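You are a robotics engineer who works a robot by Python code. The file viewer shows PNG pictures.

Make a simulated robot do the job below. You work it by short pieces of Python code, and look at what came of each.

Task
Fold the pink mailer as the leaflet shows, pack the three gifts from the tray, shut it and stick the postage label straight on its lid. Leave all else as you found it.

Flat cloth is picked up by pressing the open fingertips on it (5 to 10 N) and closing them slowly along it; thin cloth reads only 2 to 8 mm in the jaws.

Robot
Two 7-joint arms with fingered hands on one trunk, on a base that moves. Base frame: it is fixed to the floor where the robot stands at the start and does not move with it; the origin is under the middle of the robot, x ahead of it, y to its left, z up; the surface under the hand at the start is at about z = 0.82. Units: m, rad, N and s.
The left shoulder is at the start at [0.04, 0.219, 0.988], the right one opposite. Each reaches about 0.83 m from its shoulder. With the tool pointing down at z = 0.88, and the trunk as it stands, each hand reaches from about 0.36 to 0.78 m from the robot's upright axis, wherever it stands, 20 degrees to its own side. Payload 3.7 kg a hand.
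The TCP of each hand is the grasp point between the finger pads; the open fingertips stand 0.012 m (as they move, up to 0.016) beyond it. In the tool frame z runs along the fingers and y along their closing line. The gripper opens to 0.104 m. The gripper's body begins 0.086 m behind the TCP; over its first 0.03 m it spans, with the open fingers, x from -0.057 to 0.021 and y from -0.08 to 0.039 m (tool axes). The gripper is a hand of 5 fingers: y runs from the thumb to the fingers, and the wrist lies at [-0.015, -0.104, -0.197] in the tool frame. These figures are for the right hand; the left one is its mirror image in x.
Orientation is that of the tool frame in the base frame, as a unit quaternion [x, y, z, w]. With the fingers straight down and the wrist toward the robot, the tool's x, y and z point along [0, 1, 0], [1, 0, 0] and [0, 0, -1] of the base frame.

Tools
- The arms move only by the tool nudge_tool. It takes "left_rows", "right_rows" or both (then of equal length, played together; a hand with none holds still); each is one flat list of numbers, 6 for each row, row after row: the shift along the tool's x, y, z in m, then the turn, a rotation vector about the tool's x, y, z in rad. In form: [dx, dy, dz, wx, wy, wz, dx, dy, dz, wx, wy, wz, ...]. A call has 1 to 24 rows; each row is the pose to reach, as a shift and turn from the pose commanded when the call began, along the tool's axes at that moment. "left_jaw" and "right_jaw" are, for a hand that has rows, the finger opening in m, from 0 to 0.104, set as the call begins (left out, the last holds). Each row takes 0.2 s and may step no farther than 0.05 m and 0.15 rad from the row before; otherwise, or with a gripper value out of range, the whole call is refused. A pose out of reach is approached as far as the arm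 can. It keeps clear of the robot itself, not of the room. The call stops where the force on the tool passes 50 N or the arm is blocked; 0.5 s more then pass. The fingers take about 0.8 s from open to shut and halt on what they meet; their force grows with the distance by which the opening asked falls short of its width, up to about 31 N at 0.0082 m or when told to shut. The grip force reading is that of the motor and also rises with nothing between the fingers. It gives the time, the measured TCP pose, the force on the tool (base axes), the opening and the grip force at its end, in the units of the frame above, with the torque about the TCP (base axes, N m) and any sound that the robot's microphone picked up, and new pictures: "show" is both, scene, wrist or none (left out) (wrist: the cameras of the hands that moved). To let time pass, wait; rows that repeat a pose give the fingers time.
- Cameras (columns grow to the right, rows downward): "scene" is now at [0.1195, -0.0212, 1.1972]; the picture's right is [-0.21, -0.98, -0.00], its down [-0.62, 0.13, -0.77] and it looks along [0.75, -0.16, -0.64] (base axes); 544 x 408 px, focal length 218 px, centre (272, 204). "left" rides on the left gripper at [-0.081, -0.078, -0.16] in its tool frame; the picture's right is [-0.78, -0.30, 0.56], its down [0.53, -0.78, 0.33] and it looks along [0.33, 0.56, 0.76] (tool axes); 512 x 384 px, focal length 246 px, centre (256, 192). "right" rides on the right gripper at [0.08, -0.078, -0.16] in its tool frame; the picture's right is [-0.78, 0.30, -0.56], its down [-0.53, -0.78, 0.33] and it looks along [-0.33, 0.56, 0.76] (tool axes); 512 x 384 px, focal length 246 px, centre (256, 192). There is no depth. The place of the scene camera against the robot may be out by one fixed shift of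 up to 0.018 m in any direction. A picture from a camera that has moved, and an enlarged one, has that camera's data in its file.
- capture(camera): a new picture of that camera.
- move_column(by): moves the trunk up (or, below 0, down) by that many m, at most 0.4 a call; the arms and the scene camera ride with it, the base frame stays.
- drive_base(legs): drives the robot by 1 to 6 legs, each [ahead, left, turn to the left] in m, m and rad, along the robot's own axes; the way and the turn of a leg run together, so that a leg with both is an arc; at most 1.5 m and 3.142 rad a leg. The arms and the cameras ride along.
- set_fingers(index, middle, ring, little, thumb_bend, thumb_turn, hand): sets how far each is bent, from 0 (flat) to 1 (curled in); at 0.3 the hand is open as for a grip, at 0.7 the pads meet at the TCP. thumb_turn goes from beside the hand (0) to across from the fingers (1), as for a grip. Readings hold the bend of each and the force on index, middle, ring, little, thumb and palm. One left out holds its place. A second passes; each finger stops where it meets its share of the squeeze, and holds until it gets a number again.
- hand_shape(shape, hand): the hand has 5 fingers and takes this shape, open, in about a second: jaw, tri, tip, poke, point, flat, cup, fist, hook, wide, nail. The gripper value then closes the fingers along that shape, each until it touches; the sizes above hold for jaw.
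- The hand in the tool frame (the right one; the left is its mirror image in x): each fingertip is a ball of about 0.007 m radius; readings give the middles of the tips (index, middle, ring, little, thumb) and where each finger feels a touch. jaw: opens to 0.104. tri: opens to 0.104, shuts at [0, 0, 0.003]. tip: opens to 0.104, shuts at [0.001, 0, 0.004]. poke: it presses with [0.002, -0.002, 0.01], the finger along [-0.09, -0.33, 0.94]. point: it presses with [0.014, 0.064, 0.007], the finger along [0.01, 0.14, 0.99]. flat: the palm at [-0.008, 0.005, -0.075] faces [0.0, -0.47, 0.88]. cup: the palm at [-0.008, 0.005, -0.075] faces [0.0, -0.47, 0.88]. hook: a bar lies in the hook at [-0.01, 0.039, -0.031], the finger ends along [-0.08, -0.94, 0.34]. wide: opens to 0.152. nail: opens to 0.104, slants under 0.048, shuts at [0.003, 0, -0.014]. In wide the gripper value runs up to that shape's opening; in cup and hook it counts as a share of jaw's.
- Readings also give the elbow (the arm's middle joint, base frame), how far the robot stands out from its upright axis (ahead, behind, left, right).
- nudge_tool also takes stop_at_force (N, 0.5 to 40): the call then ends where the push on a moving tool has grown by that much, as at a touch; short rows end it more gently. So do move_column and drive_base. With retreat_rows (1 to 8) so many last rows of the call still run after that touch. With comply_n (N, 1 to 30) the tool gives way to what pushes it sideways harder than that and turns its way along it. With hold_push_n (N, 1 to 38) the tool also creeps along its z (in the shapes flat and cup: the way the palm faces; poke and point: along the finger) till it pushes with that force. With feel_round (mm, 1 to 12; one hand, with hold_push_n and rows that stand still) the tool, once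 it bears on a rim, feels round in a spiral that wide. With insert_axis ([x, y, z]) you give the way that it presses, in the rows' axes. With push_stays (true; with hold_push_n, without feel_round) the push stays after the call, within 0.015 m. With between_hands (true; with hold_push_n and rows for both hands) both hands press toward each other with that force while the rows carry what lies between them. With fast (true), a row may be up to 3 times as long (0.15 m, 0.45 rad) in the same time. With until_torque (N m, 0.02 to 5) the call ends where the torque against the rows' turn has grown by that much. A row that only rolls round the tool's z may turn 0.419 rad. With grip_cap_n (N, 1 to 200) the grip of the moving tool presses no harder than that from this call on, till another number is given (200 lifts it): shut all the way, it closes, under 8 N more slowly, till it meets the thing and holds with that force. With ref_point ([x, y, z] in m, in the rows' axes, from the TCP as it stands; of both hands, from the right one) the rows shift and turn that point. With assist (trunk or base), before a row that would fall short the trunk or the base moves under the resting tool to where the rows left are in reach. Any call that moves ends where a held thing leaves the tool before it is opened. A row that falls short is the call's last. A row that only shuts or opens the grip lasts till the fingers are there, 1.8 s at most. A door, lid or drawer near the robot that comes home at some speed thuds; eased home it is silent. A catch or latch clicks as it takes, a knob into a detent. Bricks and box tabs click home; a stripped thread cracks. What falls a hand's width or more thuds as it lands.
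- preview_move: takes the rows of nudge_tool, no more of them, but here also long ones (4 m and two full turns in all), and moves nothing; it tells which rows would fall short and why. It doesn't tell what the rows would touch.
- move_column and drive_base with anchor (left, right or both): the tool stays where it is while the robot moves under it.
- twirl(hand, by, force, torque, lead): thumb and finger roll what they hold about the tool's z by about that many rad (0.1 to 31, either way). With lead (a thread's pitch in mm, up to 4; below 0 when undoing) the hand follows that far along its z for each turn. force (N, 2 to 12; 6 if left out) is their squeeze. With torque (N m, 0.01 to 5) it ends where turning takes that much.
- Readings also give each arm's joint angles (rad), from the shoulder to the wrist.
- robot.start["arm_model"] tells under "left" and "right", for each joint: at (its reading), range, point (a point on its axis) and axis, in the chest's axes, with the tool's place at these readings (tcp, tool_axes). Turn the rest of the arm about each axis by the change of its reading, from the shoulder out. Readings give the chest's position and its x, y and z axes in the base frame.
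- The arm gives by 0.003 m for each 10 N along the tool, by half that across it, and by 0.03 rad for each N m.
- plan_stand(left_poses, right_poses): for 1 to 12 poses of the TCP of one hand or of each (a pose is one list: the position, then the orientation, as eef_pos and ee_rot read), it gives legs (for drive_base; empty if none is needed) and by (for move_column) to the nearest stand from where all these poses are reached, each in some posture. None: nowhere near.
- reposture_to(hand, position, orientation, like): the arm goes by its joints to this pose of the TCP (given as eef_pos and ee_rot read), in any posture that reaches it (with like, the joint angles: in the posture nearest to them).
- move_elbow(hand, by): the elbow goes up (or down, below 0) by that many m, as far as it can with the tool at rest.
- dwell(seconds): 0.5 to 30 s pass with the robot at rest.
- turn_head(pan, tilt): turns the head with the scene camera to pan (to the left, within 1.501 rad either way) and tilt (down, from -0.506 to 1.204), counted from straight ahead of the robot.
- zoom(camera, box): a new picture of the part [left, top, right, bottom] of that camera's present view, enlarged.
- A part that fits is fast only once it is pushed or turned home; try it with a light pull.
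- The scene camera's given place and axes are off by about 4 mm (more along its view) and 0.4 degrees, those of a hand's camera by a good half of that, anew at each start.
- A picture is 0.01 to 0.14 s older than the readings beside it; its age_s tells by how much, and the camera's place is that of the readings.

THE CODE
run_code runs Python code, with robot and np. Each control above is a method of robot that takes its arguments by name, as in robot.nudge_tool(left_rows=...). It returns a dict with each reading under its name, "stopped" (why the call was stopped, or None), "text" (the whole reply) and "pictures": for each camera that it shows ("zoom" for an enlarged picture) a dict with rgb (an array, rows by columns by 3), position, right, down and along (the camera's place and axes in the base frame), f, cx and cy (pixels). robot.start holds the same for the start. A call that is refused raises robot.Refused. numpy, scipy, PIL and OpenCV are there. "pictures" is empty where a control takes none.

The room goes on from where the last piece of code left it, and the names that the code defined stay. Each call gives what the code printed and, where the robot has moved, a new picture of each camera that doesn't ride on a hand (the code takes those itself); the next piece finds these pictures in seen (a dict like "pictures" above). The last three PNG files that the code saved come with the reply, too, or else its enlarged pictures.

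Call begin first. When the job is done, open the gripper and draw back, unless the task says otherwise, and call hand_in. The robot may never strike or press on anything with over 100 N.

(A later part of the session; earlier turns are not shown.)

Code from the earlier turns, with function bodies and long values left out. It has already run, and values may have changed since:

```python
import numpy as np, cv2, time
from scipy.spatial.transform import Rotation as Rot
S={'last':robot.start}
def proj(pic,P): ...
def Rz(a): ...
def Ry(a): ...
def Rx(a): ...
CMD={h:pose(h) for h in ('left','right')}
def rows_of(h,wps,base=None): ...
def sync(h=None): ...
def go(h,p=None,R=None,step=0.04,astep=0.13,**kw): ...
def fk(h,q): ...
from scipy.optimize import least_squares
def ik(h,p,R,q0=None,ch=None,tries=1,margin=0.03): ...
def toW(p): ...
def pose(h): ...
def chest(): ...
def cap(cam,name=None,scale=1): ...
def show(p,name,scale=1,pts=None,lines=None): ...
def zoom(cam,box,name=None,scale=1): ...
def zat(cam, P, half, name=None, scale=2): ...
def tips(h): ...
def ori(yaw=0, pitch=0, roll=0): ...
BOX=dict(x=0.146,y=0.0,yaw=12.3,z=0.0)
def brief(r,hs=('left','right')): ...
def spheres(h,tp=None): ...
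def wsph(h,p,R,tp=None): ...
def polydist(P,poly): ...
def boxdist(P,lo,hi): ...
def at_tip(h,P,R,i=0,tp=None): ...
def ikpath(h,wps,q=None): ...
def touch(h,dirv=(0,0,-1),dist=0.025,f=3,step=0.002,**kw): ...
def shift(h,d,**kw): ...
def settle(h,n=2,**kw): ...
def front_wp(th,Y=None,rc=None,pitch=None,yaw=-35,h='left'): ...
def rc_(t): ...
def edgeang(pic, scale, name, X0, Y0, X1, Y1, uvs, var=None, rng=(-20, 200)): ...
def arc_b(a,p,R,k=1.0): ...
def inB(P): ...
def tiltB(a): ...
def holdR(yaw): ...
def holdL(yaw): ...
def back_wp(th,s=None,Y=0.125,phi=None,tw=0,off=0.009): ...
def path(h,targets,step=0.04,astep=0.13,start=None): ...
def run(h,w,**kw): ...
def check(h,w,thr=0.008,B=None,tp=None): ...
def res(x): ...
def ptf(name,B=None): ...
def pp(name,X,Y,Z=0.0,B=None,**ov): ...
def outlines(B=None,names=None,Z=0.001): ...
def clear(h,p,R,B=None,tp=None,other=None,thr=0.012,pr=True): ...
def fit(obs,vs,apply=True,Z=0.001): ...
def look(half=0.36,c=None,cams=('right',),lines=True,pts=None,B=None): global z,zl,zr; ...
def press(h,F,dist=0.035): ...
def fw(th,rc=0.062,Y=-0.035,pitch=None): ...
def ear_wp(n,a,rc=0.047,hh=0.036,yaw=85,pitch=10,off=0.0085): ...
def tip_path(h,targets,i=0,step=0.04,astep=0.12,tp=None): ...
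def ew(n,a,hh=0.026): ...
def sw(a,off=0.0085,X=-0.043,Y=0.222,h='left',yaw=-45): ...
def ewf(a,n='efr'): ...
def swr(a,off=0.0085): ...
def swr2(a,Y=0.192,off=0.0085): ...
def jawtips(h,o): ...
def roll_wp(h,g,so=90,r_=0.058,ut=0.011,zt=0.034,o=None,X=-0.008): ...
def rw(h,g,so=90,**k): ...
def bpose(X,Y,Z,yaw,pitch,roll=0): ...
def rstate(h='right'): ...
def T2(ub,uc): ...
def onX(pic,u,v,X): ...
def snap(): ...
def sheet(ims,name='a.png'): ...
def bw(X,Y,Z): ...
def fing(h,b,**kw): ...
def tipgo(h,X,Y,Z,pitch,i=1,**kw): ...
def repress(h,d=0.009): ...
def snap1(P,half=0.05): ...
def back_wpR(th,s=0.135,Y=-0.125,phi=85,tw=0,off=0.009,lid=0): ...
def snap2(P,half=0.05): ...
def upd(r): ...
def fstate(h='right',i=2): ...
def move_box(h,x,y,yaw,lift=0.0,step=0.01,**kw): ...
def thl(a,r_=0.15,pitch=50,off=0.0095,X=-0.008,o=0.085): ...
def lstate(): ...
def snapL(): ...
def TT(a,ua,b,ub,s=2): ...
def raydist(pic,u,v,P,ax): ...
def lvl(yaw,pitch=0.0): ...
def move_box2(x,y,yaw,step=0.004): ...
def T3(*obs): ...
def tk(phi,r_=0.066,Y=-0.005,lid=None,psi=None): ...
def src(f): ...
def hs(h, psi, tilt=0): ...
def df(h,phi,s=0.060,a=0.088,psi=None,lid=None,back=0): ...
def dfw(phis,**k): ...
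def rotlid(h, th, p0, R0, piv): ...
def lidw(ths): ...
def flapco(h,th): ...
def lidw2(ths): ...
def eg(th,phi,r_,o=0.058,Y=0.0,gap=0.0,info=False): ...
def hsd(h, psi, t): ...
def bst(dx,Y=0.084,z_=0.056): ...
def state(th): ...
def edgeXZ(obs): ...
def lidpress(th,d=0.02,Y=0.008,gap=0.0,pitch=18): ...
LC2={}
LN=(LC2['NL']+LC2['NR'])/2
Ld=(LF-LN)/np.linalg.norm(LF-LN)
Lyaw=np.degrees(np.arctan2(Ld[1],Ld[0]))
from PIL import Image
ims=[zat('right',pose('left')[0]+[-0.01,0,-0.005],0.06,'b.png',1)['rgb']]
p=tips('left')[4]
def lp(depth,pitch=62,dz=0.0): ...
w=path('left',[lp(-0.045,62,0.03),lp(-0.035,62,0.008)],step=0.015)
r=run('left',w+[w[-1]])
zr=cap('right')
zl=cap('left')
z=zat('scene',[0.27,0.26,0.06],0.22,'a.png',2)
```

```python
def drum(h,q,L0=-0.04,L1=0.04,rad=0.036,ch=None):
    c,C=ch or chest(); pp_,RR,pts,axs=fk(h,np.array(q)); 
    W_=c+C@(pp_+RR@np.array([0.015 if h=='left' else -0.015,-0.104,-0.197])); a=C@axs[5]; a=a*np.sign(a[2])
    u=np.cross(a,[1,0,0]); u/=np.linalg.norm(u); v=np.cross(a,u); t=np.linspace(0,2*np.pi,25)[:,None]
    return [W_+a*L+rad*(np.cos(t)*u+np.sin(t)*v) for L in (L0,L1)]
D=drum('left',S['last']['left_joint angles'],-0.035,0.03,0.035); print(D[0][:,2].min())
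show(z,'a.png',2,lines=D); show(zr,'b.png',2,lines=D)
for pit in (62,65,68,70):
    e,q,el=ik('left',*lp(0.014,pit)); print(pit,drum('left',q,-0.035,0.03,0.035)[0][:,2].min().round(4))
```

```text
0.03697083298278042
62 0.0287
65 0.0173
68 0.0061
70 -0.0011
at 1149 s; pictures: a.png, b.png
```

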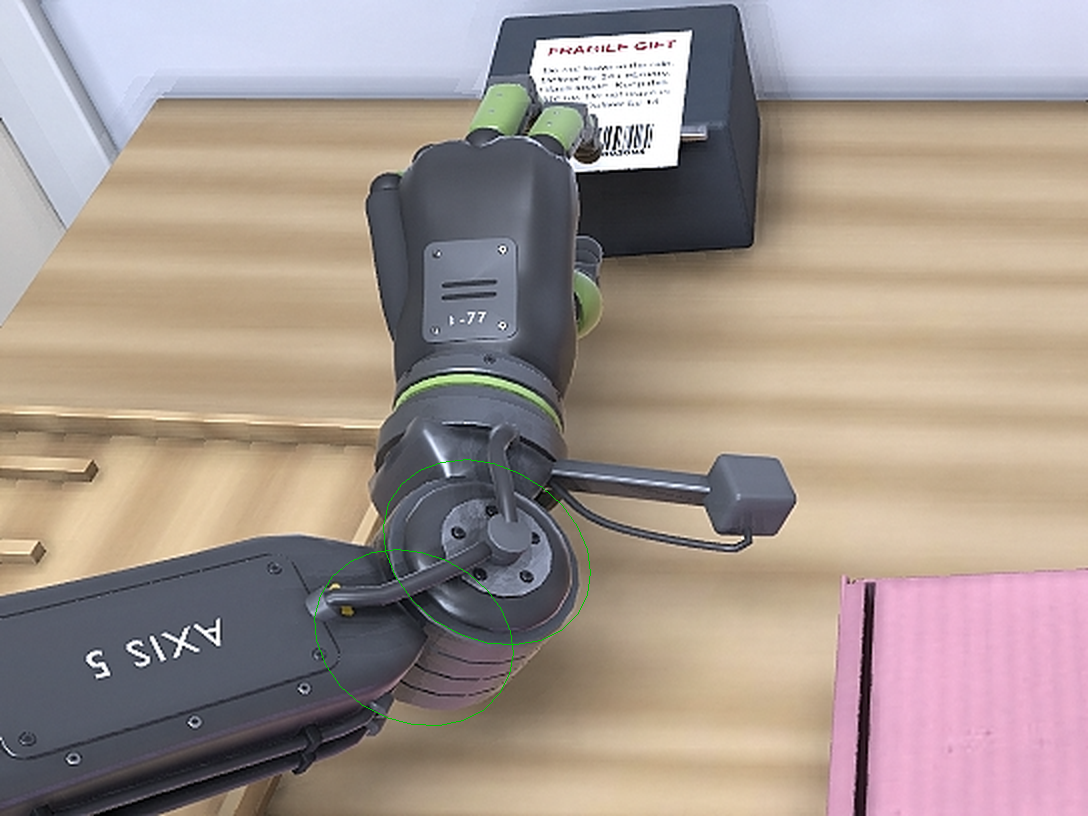

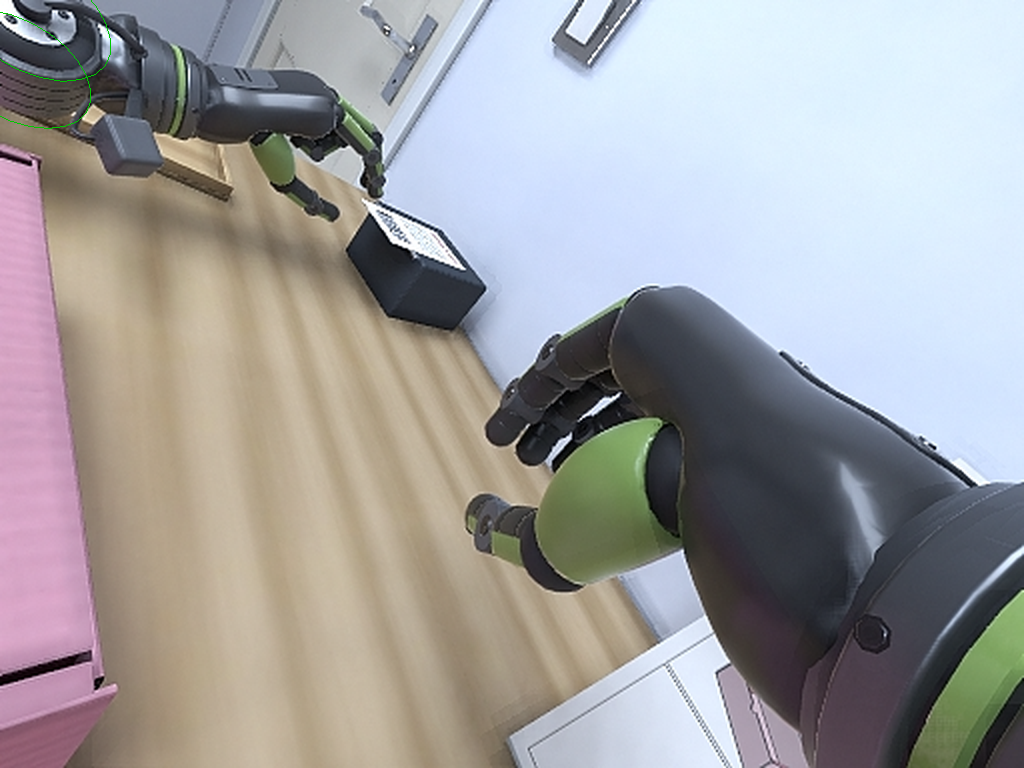

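```python
def servo(h,p,R,n=3,tol=0.0007):
    for k in range(n):
        pm,Rm=pose(h); e=p-pm; ea=Rot.from_matrix(R@Rm.T).as_rotvec()
        if np.linalg.norm(e)<tol and np.linalg.norm(ea)<0.006: break
        pc,Rc=CMD[h]; t=(pc+0.8*e,Rot.from_rotvec(0.8*ea).as_matrix()@Rc)
        r=run(h,[t,t],verbose=False)
        if r['bad']: break
    pm,Rm=pose(h); print('servo err mm',((pm-p)*1000).round(1),'deg',np.degrees(Rot.from_matrix(Rm@R.T).as_rotvec()).round(2))
w=path('left',[lp(-0.02,65,0.001),lp(0.0135,65,0.001)],step=0.006)
r=run('left',w+[w[-1]],stop_at_force=4)
if not r['bad']: servo('left',*lp(0.0135,65,0.001))
T=tips('left')[[0,1,4]]-LN; Ll=np.array([-Ld[1],Ld[0],0]); print(np.c_[T@Ld,T@Ll,T[:,2]].round(4))
zr=zat('right',LN+Ld*0.03,0.09,'b.png',2); zl=zoom('left',[200,150,380,285],'c.png',2)
z=zat('scene',LN+Ld*0.03,0.1,'a.png',2)
```

```text
t=1151.8 stop=
 left p=[0.422  0.2728 0.0782] F=[ 0.5 -0.6 -0.9] open=0.0299 ff=[0.0, 0.0, 0.1, 0.0, 0.1, 0.0] idx=[0.4355 0.2658 0.0969]
servo err mm [ 0.9 -0.9 -1.1] deg [-0.09  0.36  0.08]
[[ 0.0242 -0.0096  0.0199]
 [ 0.0252  0.0084  0.0204]
 [ 0.0042 -0.0016 -0.0208]]
at 1154 s; pictures: scene, b.png, c.png, a.png
```

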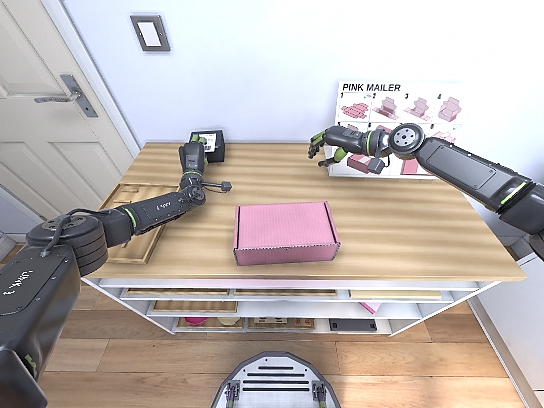

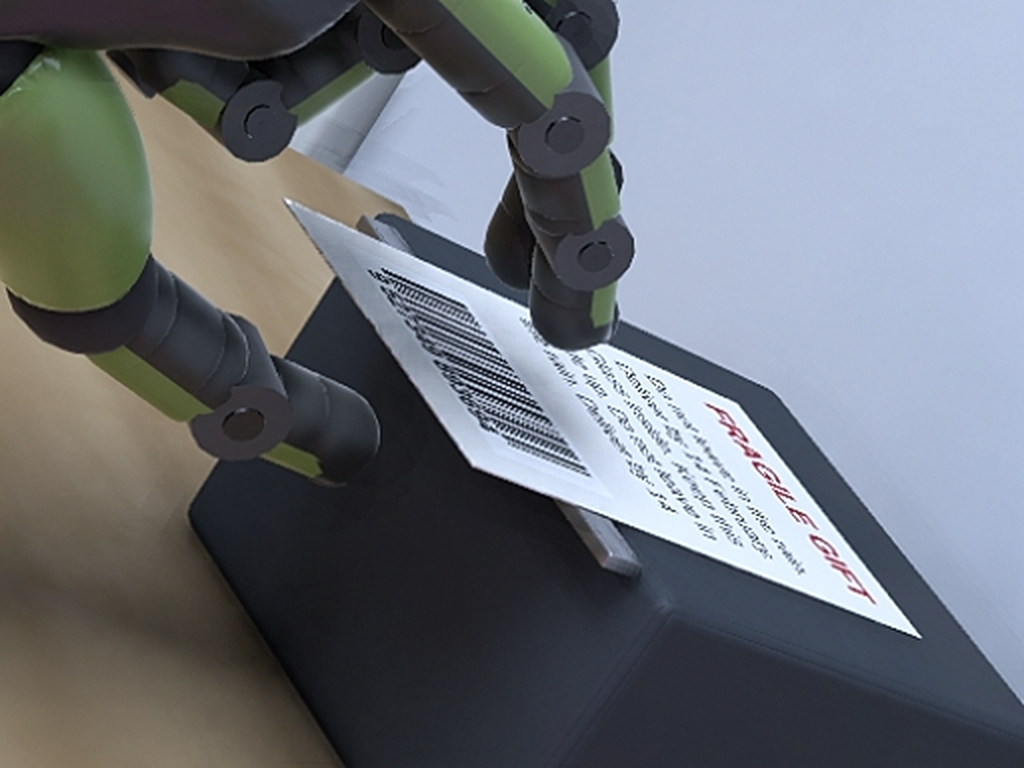

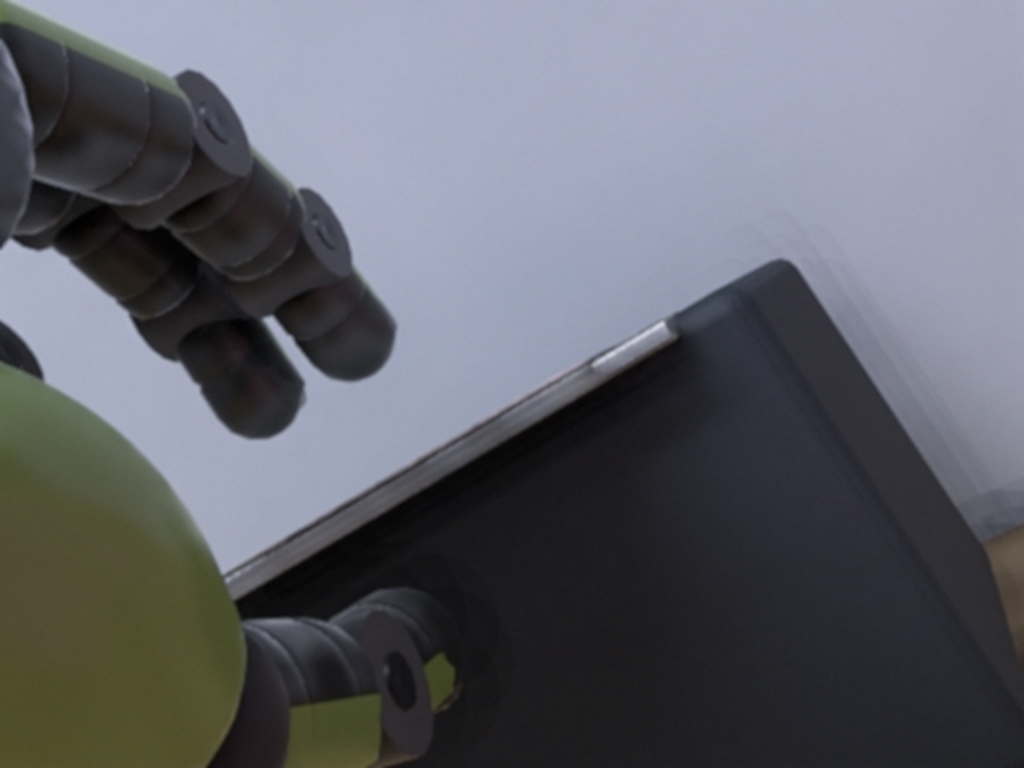

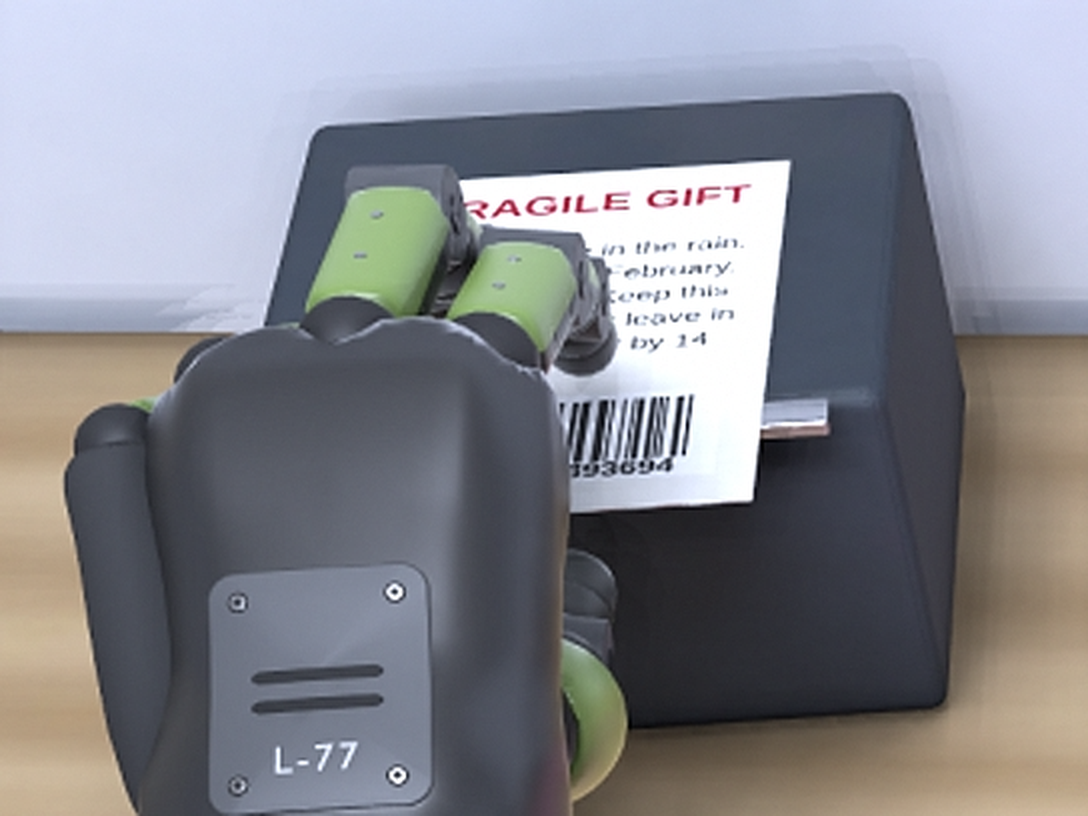

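```python
def lrel():
    T=tips('left')[[0,1,4]]-LN; print(np.c_[T@Ld,T@Ll,T[:,2]].round(4).tolist())
r=settle('left',5,left_jaw=0.009,grip_cap_n=7); lrel()
zl=zoom('left',[200,150,380,285],'c.png',2)
r=settle('left',7,left_jaw=0.0,grip_cap_n=7); lrel(); print(r.get('left_touch'), r['left_grasp_force'],r['left_torque'])
zr=zat('right',LN+Ld*0.03,0.09,'b.png',2); zl=zoom('left',[200,150,380,285],'a.png',2)
```

```text
t=1156.4 stop=
 left p=[0.423  0.2701 0.0776] F=[-0.4 -0.3  0.4] open=0.0094 ff=[0.0, 0.0, 0.0, 0.1, 0.0, 0.0] idx=[0.4324 0.2627 0.0864]
[[0.0203, -0.0097, 0.0104], [0.0204, 0.0077, 0.0103], [0.0085, -0.0018, -0.0118]]
t=1158.3 stop=
 left p=[0.423  0.2701 0.0775] F=[0.7 0.1 0.1] open=0.0012 ff=[2.6, 3.2, 0.0, 0.0, 5.8, 0.0] idx=[0.4306 0.2626 0.0813]
[[0.0184, -0.0096, 0.0053], [0.0172, 0.0071, 0.0055], [0.0111, -0.0017, -0.0063]]
[[-0.009, 0.001, 0.0069], [0.0071, 0.0023, 0.009], None, None, [0.0001, -0.0037, -0.0048]] 6.9 [0.04, -0.06, -0.01]
at 1158 s; pictures: scene, c.png, b.png, a.png
```

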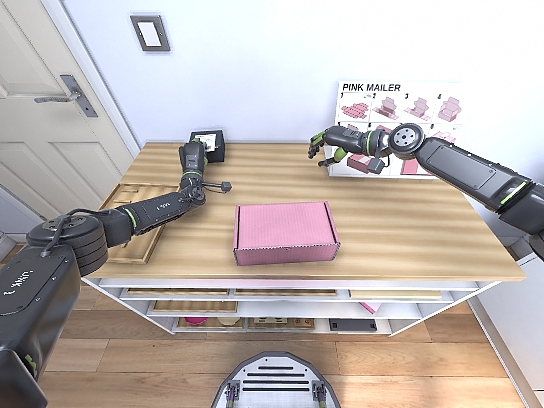

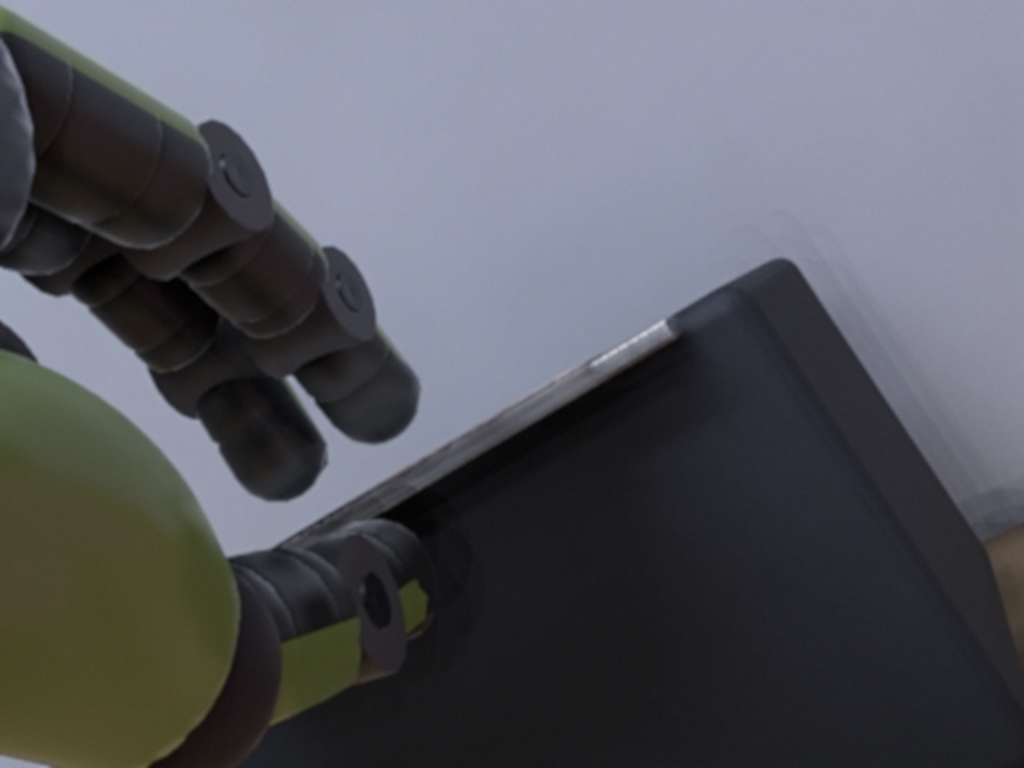

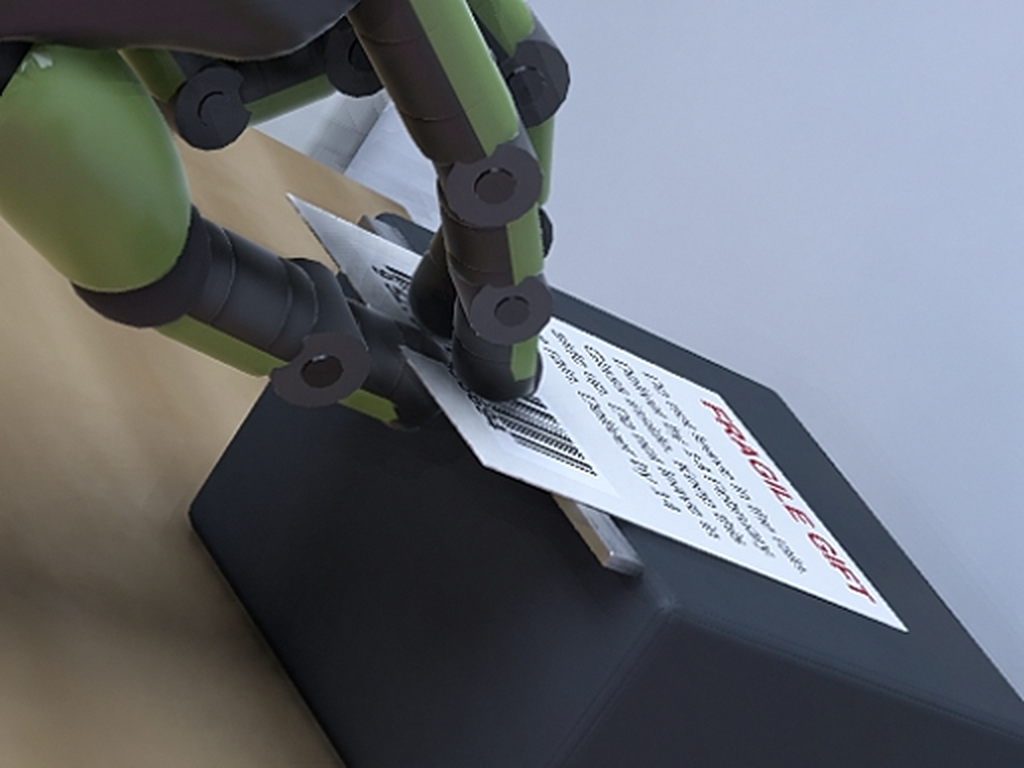

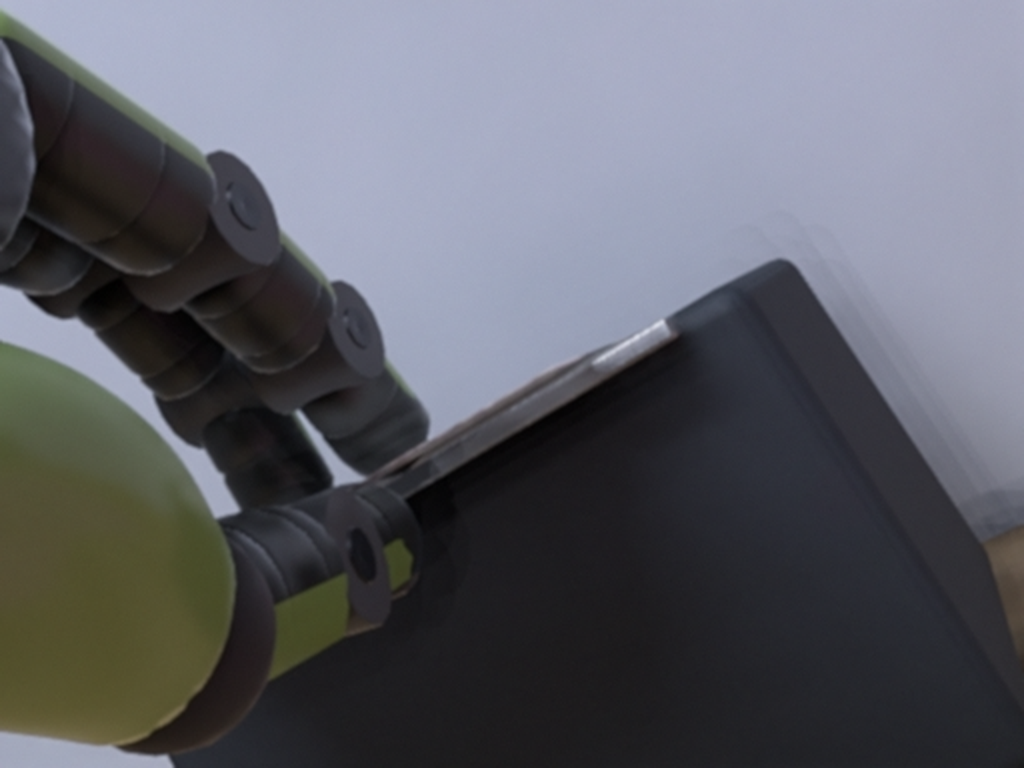

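```python
def lrot(dp,dpitch):
    p,R=CMD['left']; P=p+R[:,2]*0.003; R2=Rot.from_rotvec(-Ll*np.radians(dpitch)).as_matrix()@R
    return P+np.array(dp)-R2[:,2]*0.003,R2
w=path('left',[lrot(-Ld*0.002+[0,0,0.010],2.5)],step=0.002)
r=run('left',w+[w[-1]]); lrel(); print(r.get('left_touch'))
zr=zat('right',LN+Ld*0.04,0.09,'b.png',2); zl=zoom('left',[200,150,380,285],'c.png',2); z=zat('scene',LN+Ld*0.03,0.1,'a.png',2)
```

```text
t=1160.1 stop=
 left p=[0.4193 0.2696 0.0864] F=[ 0.6  0.7 -0.3] open=0.0011 ff=[2.4, 2.2, 0.0, 0.0, 4.7, 0.0] idx=[0.4267 0.2622 0.0905]
[[0.0146, -0.0096, 0.0145], [0.0132, 0.0071, 0.0147], [0.007, -0.0012, 0.0042]]
[[-0.0079, 0.0017, 0.0051], [0.0086, 0.0005, 0.0051], None, None, [0.0004, -0.0006, 0.0004]]
at 1160 s; pictures: scene, b.png, c.png, a.png
```

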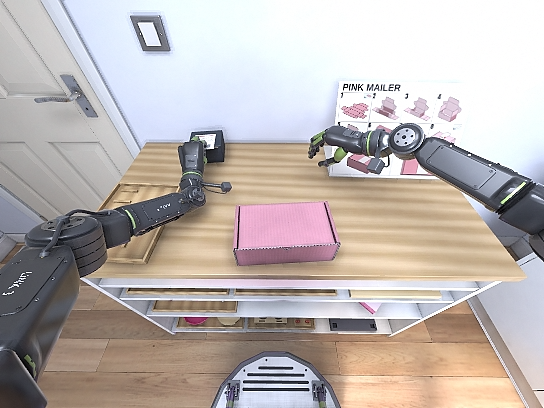

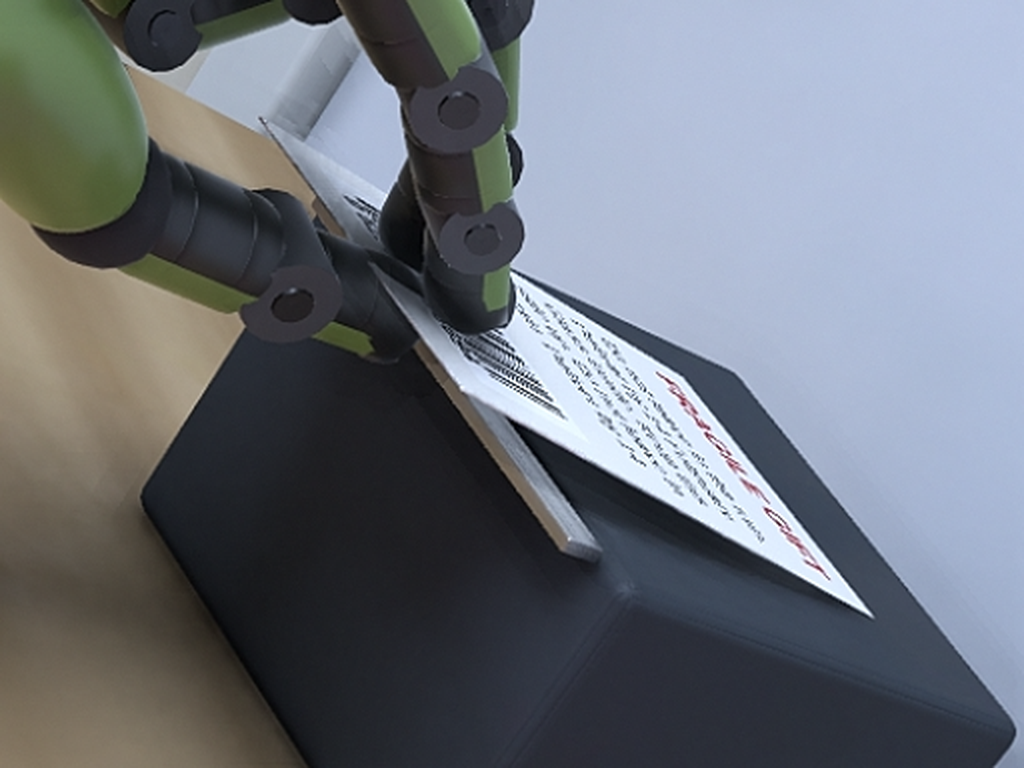

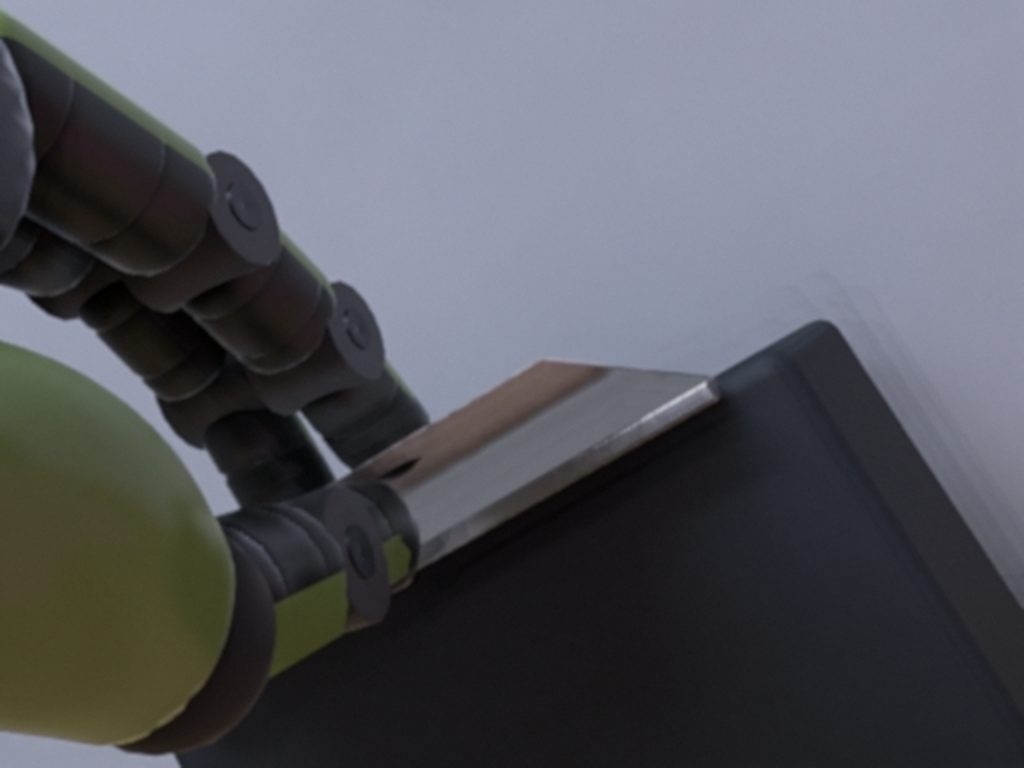

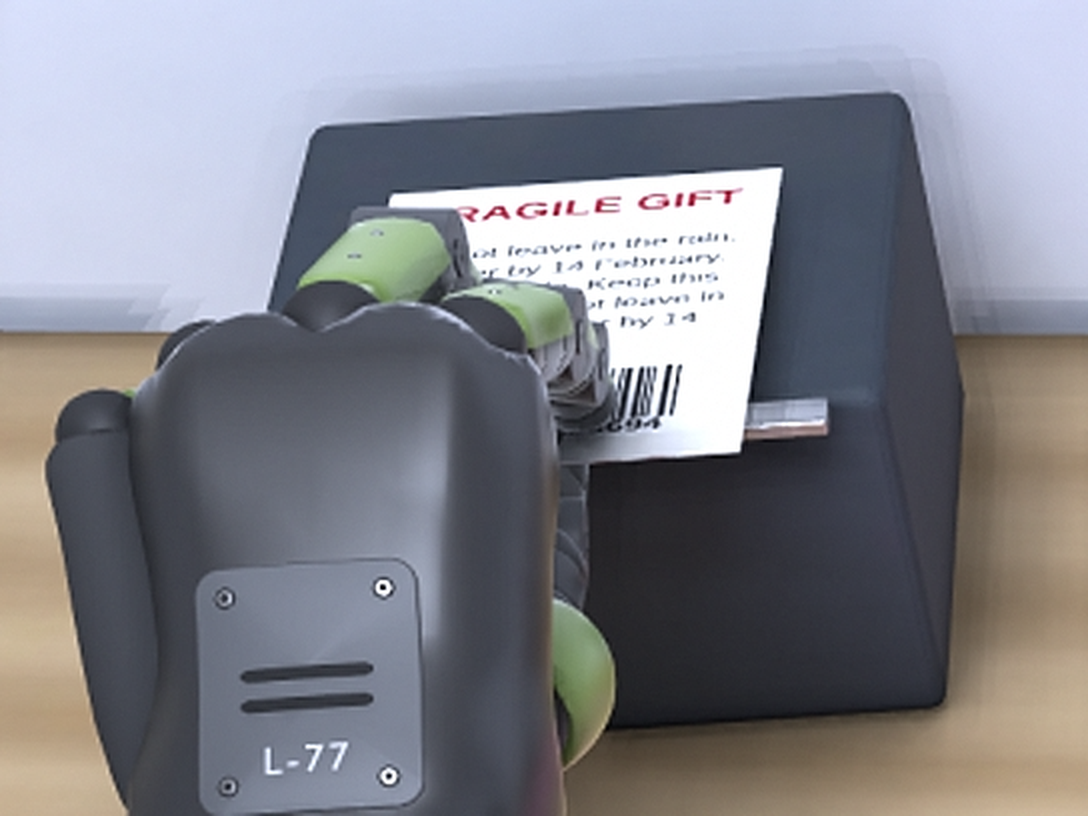

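```python
w=path('left',[lrot([0,0,0.012],3.5),lrot([0,0,0.028],7.5)],step=0.003,astep=0.02)
r=run('left',w+[w[-1]]); lrel(); print(r.get('left_touch'))
zr=zat('right',LN+Ld*0.04+[0,0,0.025],0.09,'a.png',2)
if not r['bad'] and r['left_finger forces'][4]>2.5:
    w=path('left',[lrot([0,0,0.02],4),lrot([0,0,0.045],8)],step=0.005,astep=0.025)
    r=run('left',w+[w[-1]]); lrel(); print(r.get('left_touch'))
zr=zat('right',pose('left')[0]+Ld*0.03+[0,0,-0.01],0.1,'b.png',2); zl=zoom('left',[220,150,400,285],'c.png',2)
```

```text
t=1162.5 stop=
 left p=[0.4202 0.2705 0.1147] F=[ 0.6 -0.1 -0.1] open=0.0013 ff=[1.9, 1.8, 0.0, 0.0, 3.9, 0.1] idx=[0.4271 0.263  0.1197]
[[0.0151, -0.0088, 0.0436], [0.0137, 0.0079, 0.0436], [0.0089, -0.0005, 0.0324]]
[[-0.0078, 0.0002, 0.003], [0.0088, 0.0012, 0.003], None, None, [-0.0004, 0.0004, 0.0025]]
t=1164.8 stop=
 left p=[0.42   0.2689 0.1598] F=[ 0.4 -0.3  0.1] open=0.0013 ff=[2.0, 1.9, 0.1, 0.0, 3.9, 0.0] idx=[0.4261 0.2613 0.1655]
[[0.014, -0.0104, 0.0895], [0.0127, 0.0063, 0.0893], [0.0094, -0.002, 0.0775]]
[[-0.0082, -0.0001, 0.0029], [0.0084, 0.0017, 0.003], None, None, [0.0005, -0.0001, 0.0022]]
at 1165 s; pictures: scene, a.png, b.png, c.png
```

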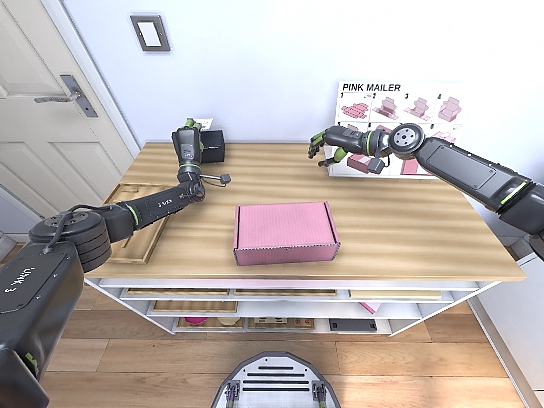

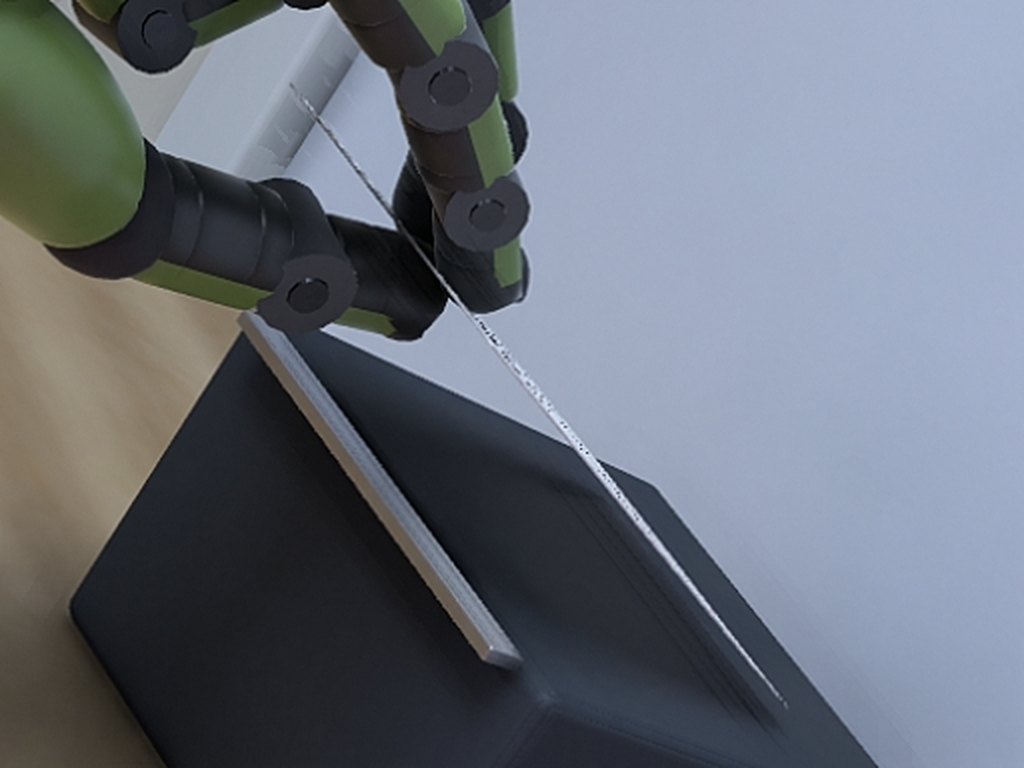

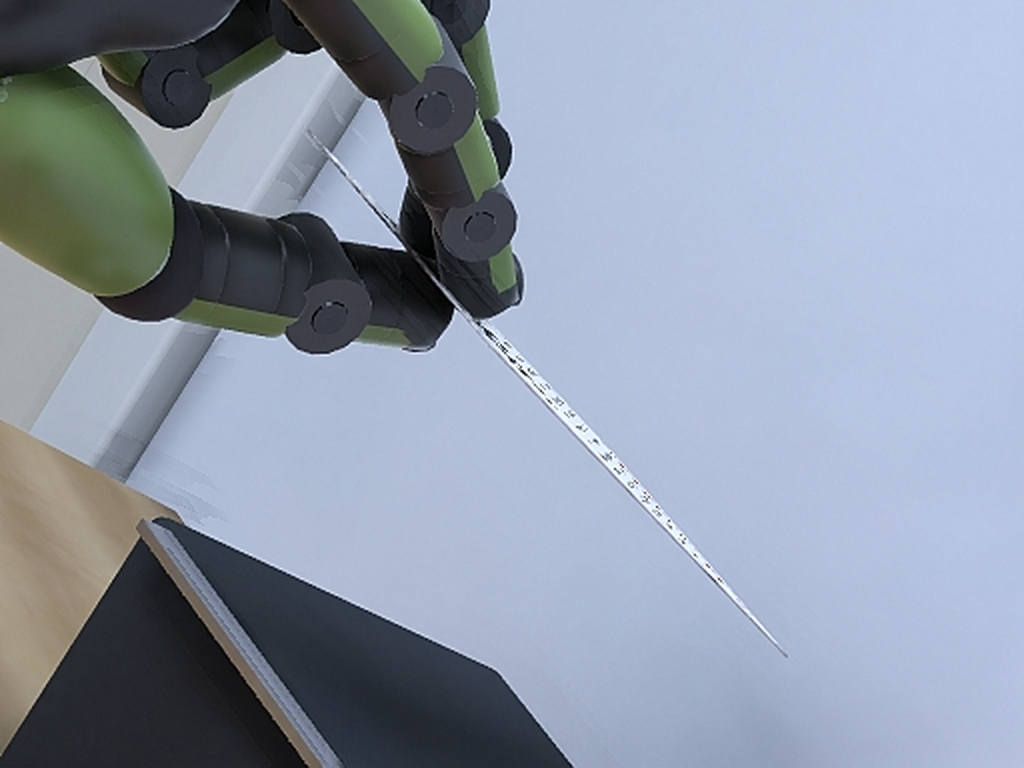

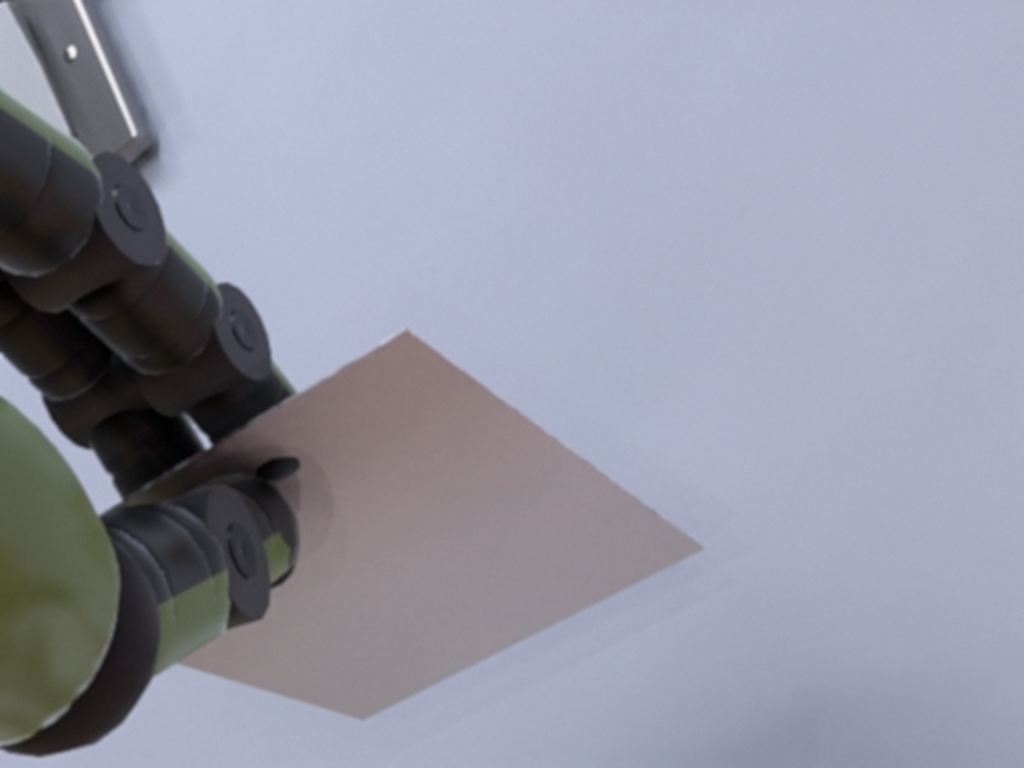

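```python
LW,LLn=0.0755,0.1130
LCOR={'NR':np.array([0,-LW/2,0]),'NL':np.array([0,LW/2,0]),'FR':np.array([LLn,-LW/2,0]),'FL':np.array([LLn,LW/2,0])}
def fitlab(obs,x0):
    def mk(x): return x[:3],Rz(x[3])@Ry(x[4])@Rx(x[5])
    def res(x):
        t,Q=mk(x); out=[]
        for pic,n,u,v in obs:
            P=t+Q@LCOR[n]; out.append((proj(pic,P)[0]-np.array([u,v])/2)/pic['f']*np.linalg.norm(P-pic['position']))
        return np.concatenate(out)
    s=least_squares(res,x0,x_scale=[.001]*3+[1]*3); print('near mid',s.x[:3].round(4),'yaw,dip,roll',s.x[3:].round(2),'res mm',(np.linalg.norm(s.fun.reshape(-1,2),axis=1)*1000).round(2))
    return mk(s.x)
p,R=pose('left')
t,Q=fitlab([(zl,'NR',408,329),(zl,'FR',704,548),(zl,'FL',363,719),(zr,'NL',307,131),(zr,'FR',787,657)],np.r_[p-Ld*0.01,7,17,0])
LAB=(R.T@(t-p),R.T@Q); print(LAB[0].round(4)); print(LAB[1].round(3))
print('tips in label frame',((tips('left')[[0,1,4]]-t)@Q).round(4))
t2,Q2=fitlab([(zl,'NR',408,329),(zl,'FR',704,548),(zl,'FL',363,719)],np.r_[t,7,17,0])
zl0=zl
z=zat('scene',bw(0,0,0.06),0.17); show(z,'a.png',2,lines=outlines(names=['f','lid','spl','spr','sol','sor']))
```

```text
near mid [0.4103 0.2694 0.1617] yaw,dip,roll [ 6.77 11.47  0.26] res mm [0.56 0.24 0.42 0.75 0.53]
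[ 0.0017  0.0007 -0.0097]
[[-0.001  1.    -0.007]
 [-0.076  0.007  0.997]
 [ 0.997  0.001  0.076]]
tips in label frame [[ 0.0137 -0.0099  0.0068]
 [ 0.0124  0.0068  0.0063]
 [ 0.0116 -0.0016 -0.0059]]
near mid [0.4112 0.27   0.1627] yaw,dip,roll [ 6.72 11.87  0.55] res mm [0. 0. 0.]
at 1165 s; pictures: a.png
```

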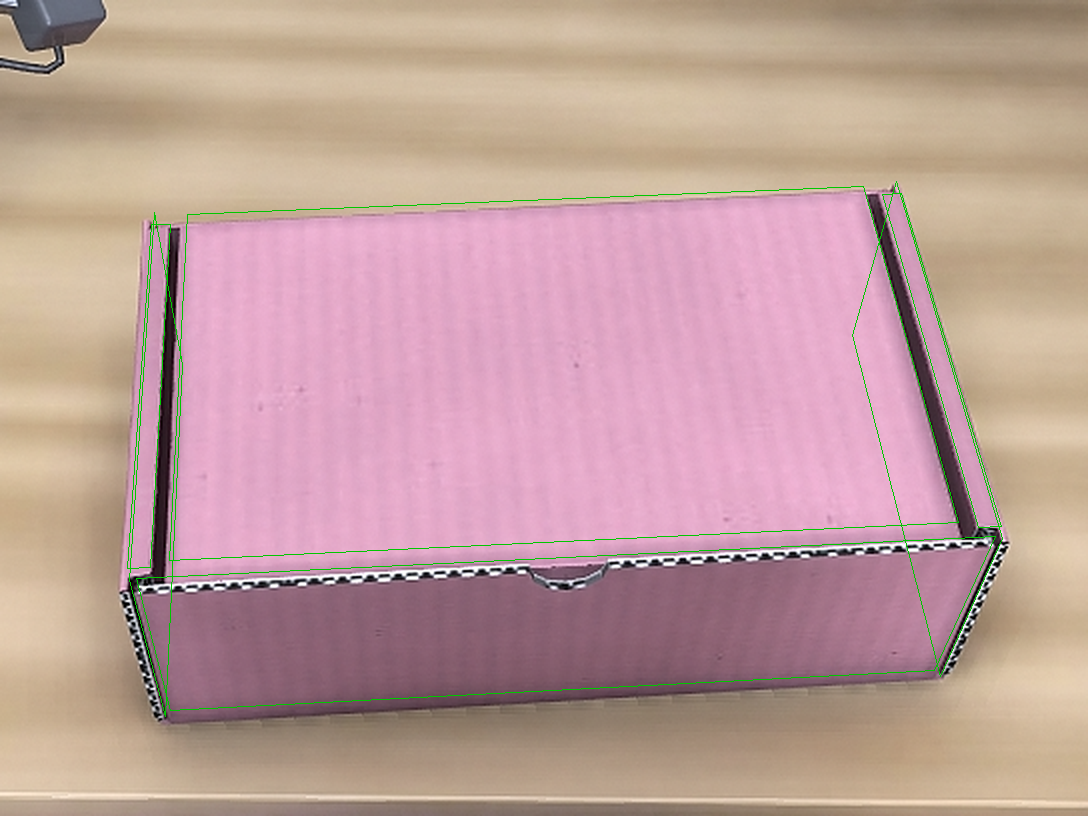

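```python
def labpose(dip,h=0.0,Xf=0.058,Y=-0.021,yaw=0.0,roll=0.0,ztop=0.0853):
    # tool pose that puts the middle of the label's far edge at box (Xf,Y), h above the lid
    Q=Rz(BOX['yaw']+yaw)@Ry(dip)@Rx(roll); F=bw(Xf,Y,0); F[2]=ztop+h
    t=F-Q@np.array([LLn,0,0]); R=Q@LAB[1].T
    return t-R@LAB[0],R
c,C=chest(); print(c)
ql=np.array(S['last']['left_joint angles']); qr=np.array(S['last']['right_joint angles'])
for d in [(0,0,0),(-0.1,0,0),(-0.15,0,0),(-0.1,-0.08,0),(-0.15,-0.08,0),(-0.1,-0.15,0),(-0.12,-0.08,0.04)]:
    ch=(c+d,C); q=ql.copy(); p0_,R0_=CMD['left']
    for p,R in path('left',[labpose(12,0.1),labpose(14,0)],start=(p0_+d,R0_)): e,q,el=ik('left',p,R,q0=q,ch=ch)
    e2,q2,el2=ik('right',bw(0.05,-0.021,0.095),ori(80,20),q0=qr,ch=ch)
    print(d,'L e %.4f'%e,q.round(2),el.round(2),' R e %.4f'%e2,q2.round(2))
print(labpose(14,0))
```

```text
[-0.3352  0.0047  0.334 ]
(0, 0, 0) L e 0.0000 [ 0.74  0.14 -1.86  1.77 -1.36 -1.92  1.55] [-0.09  0.25  0.1 ]  R e 0.0000 [ 1.26  0.73 -1.41  1.64  1.98 -0.71 -0.8 ]
(-0.1, 0, 0) L e 0.0000 [ 0.85  0.14 -1.75  1.56 -1.19 -1.74  1.76] [-0.16  0.25  0.12]  R e 0.0001 [ 1.28  0.47 -1.3   1.08  2.12 -0.94 -1.1 ]
(-0.15, 0, 0) L e 0.0000 [ 0.89  0.11 -1.71  1.4  -1.13 -1.64  1.86] [-0.2   0.24  0.13]  R e 0.0002 [ 1.33  0.26 -1.25  0.63  2.17 -1.11 -1.3 ]
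(-0.1, -0.08, 0) L e 0.0000 [ 0.85  0.38 -1.75  1.74 -1.22 -1.72  1.81] [-0.18  0.25  0.13]  R e 0.0001 [ 1.31  0.3  -1.35  1.01  2.07 -0.85 -1.01]
(-0.15, -0.08, 0) L e 0.0000 [ 0.9   0.35 -1.71  1.59 -1.16 -1.62  1.9 ] [-0.21  0.24  0.14]  R e 0.0001 [ 1.35  0.06 -1.27  0.49  2.15 -1.05 -1.27]
(-0.1, -0.15, 0) L e 0.0000 [ 0.85  0.59 -1.76  1.85 -1.25 -1.68  1.9 ] [-0.2   0.24  0.15]  R e 0.0000 [ 1.33  0.11 -1.38  0.87  2.05 -0.81 -0.97]
(-0.12, -0.08, 0.04) L e 0.0000 [ 0.81  0.33 -1.75  1.55 -1.23 -1.68  1.94] [-0.2   0.23  0.16]  R e 0.0000 [ 1.25  0.19 -1.31  0.78  2.11 -0.91 -1.19]
(array([ 0.0635, -0.0314,  0.1104]), array([[-0.0685,  0.1671,  0.9836],
       [ 0.9976,  0.0178,  0.0664],
       [-0.0064,  0.9858, -0.1679]]))
at 1165 s; pictures: none, as the robot has not moved
```

```python
r=shift('left',[0,0,0.05],step=0.012)
if not r['bad']:
    r=upd(robot.drive_base(legs=[[-0.10,0,0]])); sync(); brief(r,['left','right']); print(chest()[0])
    r=go('right',[0.2,-0.22,0.17],ori(70,25))
wl=path('left',[labpose(12,0.1,Xf=0.07),labpose(14,0.05)],step=0.02)
for p,R in wl: 
    s=clear('left',p,R,thr=0.015,pr=False)
    if s: print(p,s)
print(robot.preview_move(left_rows=rows_of('left',wl[:24]))['text'].split('\n')[0],len(wl))
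zl=zoom('left',[220,150,400,285],'c.png',2)
```

```text
t=1166.3 stop=
 left p=[0.4191 0.2708 0.21  ] F=[ 0.2  0.5 -0.1] open=0.0013 ff=[2.1, 1.9, 0.0, 0.0, 3.9, 0.1] idx=[0.4252 0.2631 0.2157]
t=1168.0 stop=
 left p=[0.3195 0.2682 0.2091] F=[ 0.6 -0.2  0.5] open=0.0017 ff=[1.9, 2.0, 0.0, 0.0, 4.0, 0.1] idx=[0.3255 0.2606 0.2148]
 right p=[ 0.1901 -0.1034  0.1426] F=[-0.  -0.1 -0.6] open=0.0208 ff=[0.0, 0.0, 0.0, 0.1, 0.1, 0.0] idx=[ 0.1951 -0.0863  0.1475]
[-0.4351  0.0048  0.331 ]
t=1169.4 stop=
 right p=[ 0.1994 -0.219   0.1681] F=[ 0.2 -0.2 -0.5] open=0.0208 ff=[0.0, 0.0, 0.0, 0.0, 0.0, 0.0] idx=[ 0.2    -0.2007  0.1715]
[0.2338 0.1636 0.2083] f:wrist 10 efl:wrist 11 sol:wrist 7 spl:wrist 8 sil:wrist 12
[0.2215 0.1487 0.2082] f:wrist 2 lid:wrist 10 tuck:wrist 13 efl:wrist 4 dl:wrist 13 sol:wrist 0 spl:wrist 1 sil:wrist 5
[0.2093 0.1337 0.2081] f:wrist 1 lid:wrist 8 tuck:wrist 10 efl:wrist 2 dl:wrist 12 sol:wrist -1 spl:wrist 1 sil:wrist 4
[0.1971 0.1188 0.208 ] f:wrist 5 lid:wrist 12 tuck:wrist 13 efl:wrist 7 sol:wrist 4 spl:wrist 7 sil:wrist 8
[0.1848 0.1038 0.2079] f:wrist 14 sol:wrist 14
every row is in reach 23
at 1169 s; pictures: scene, c.png
```

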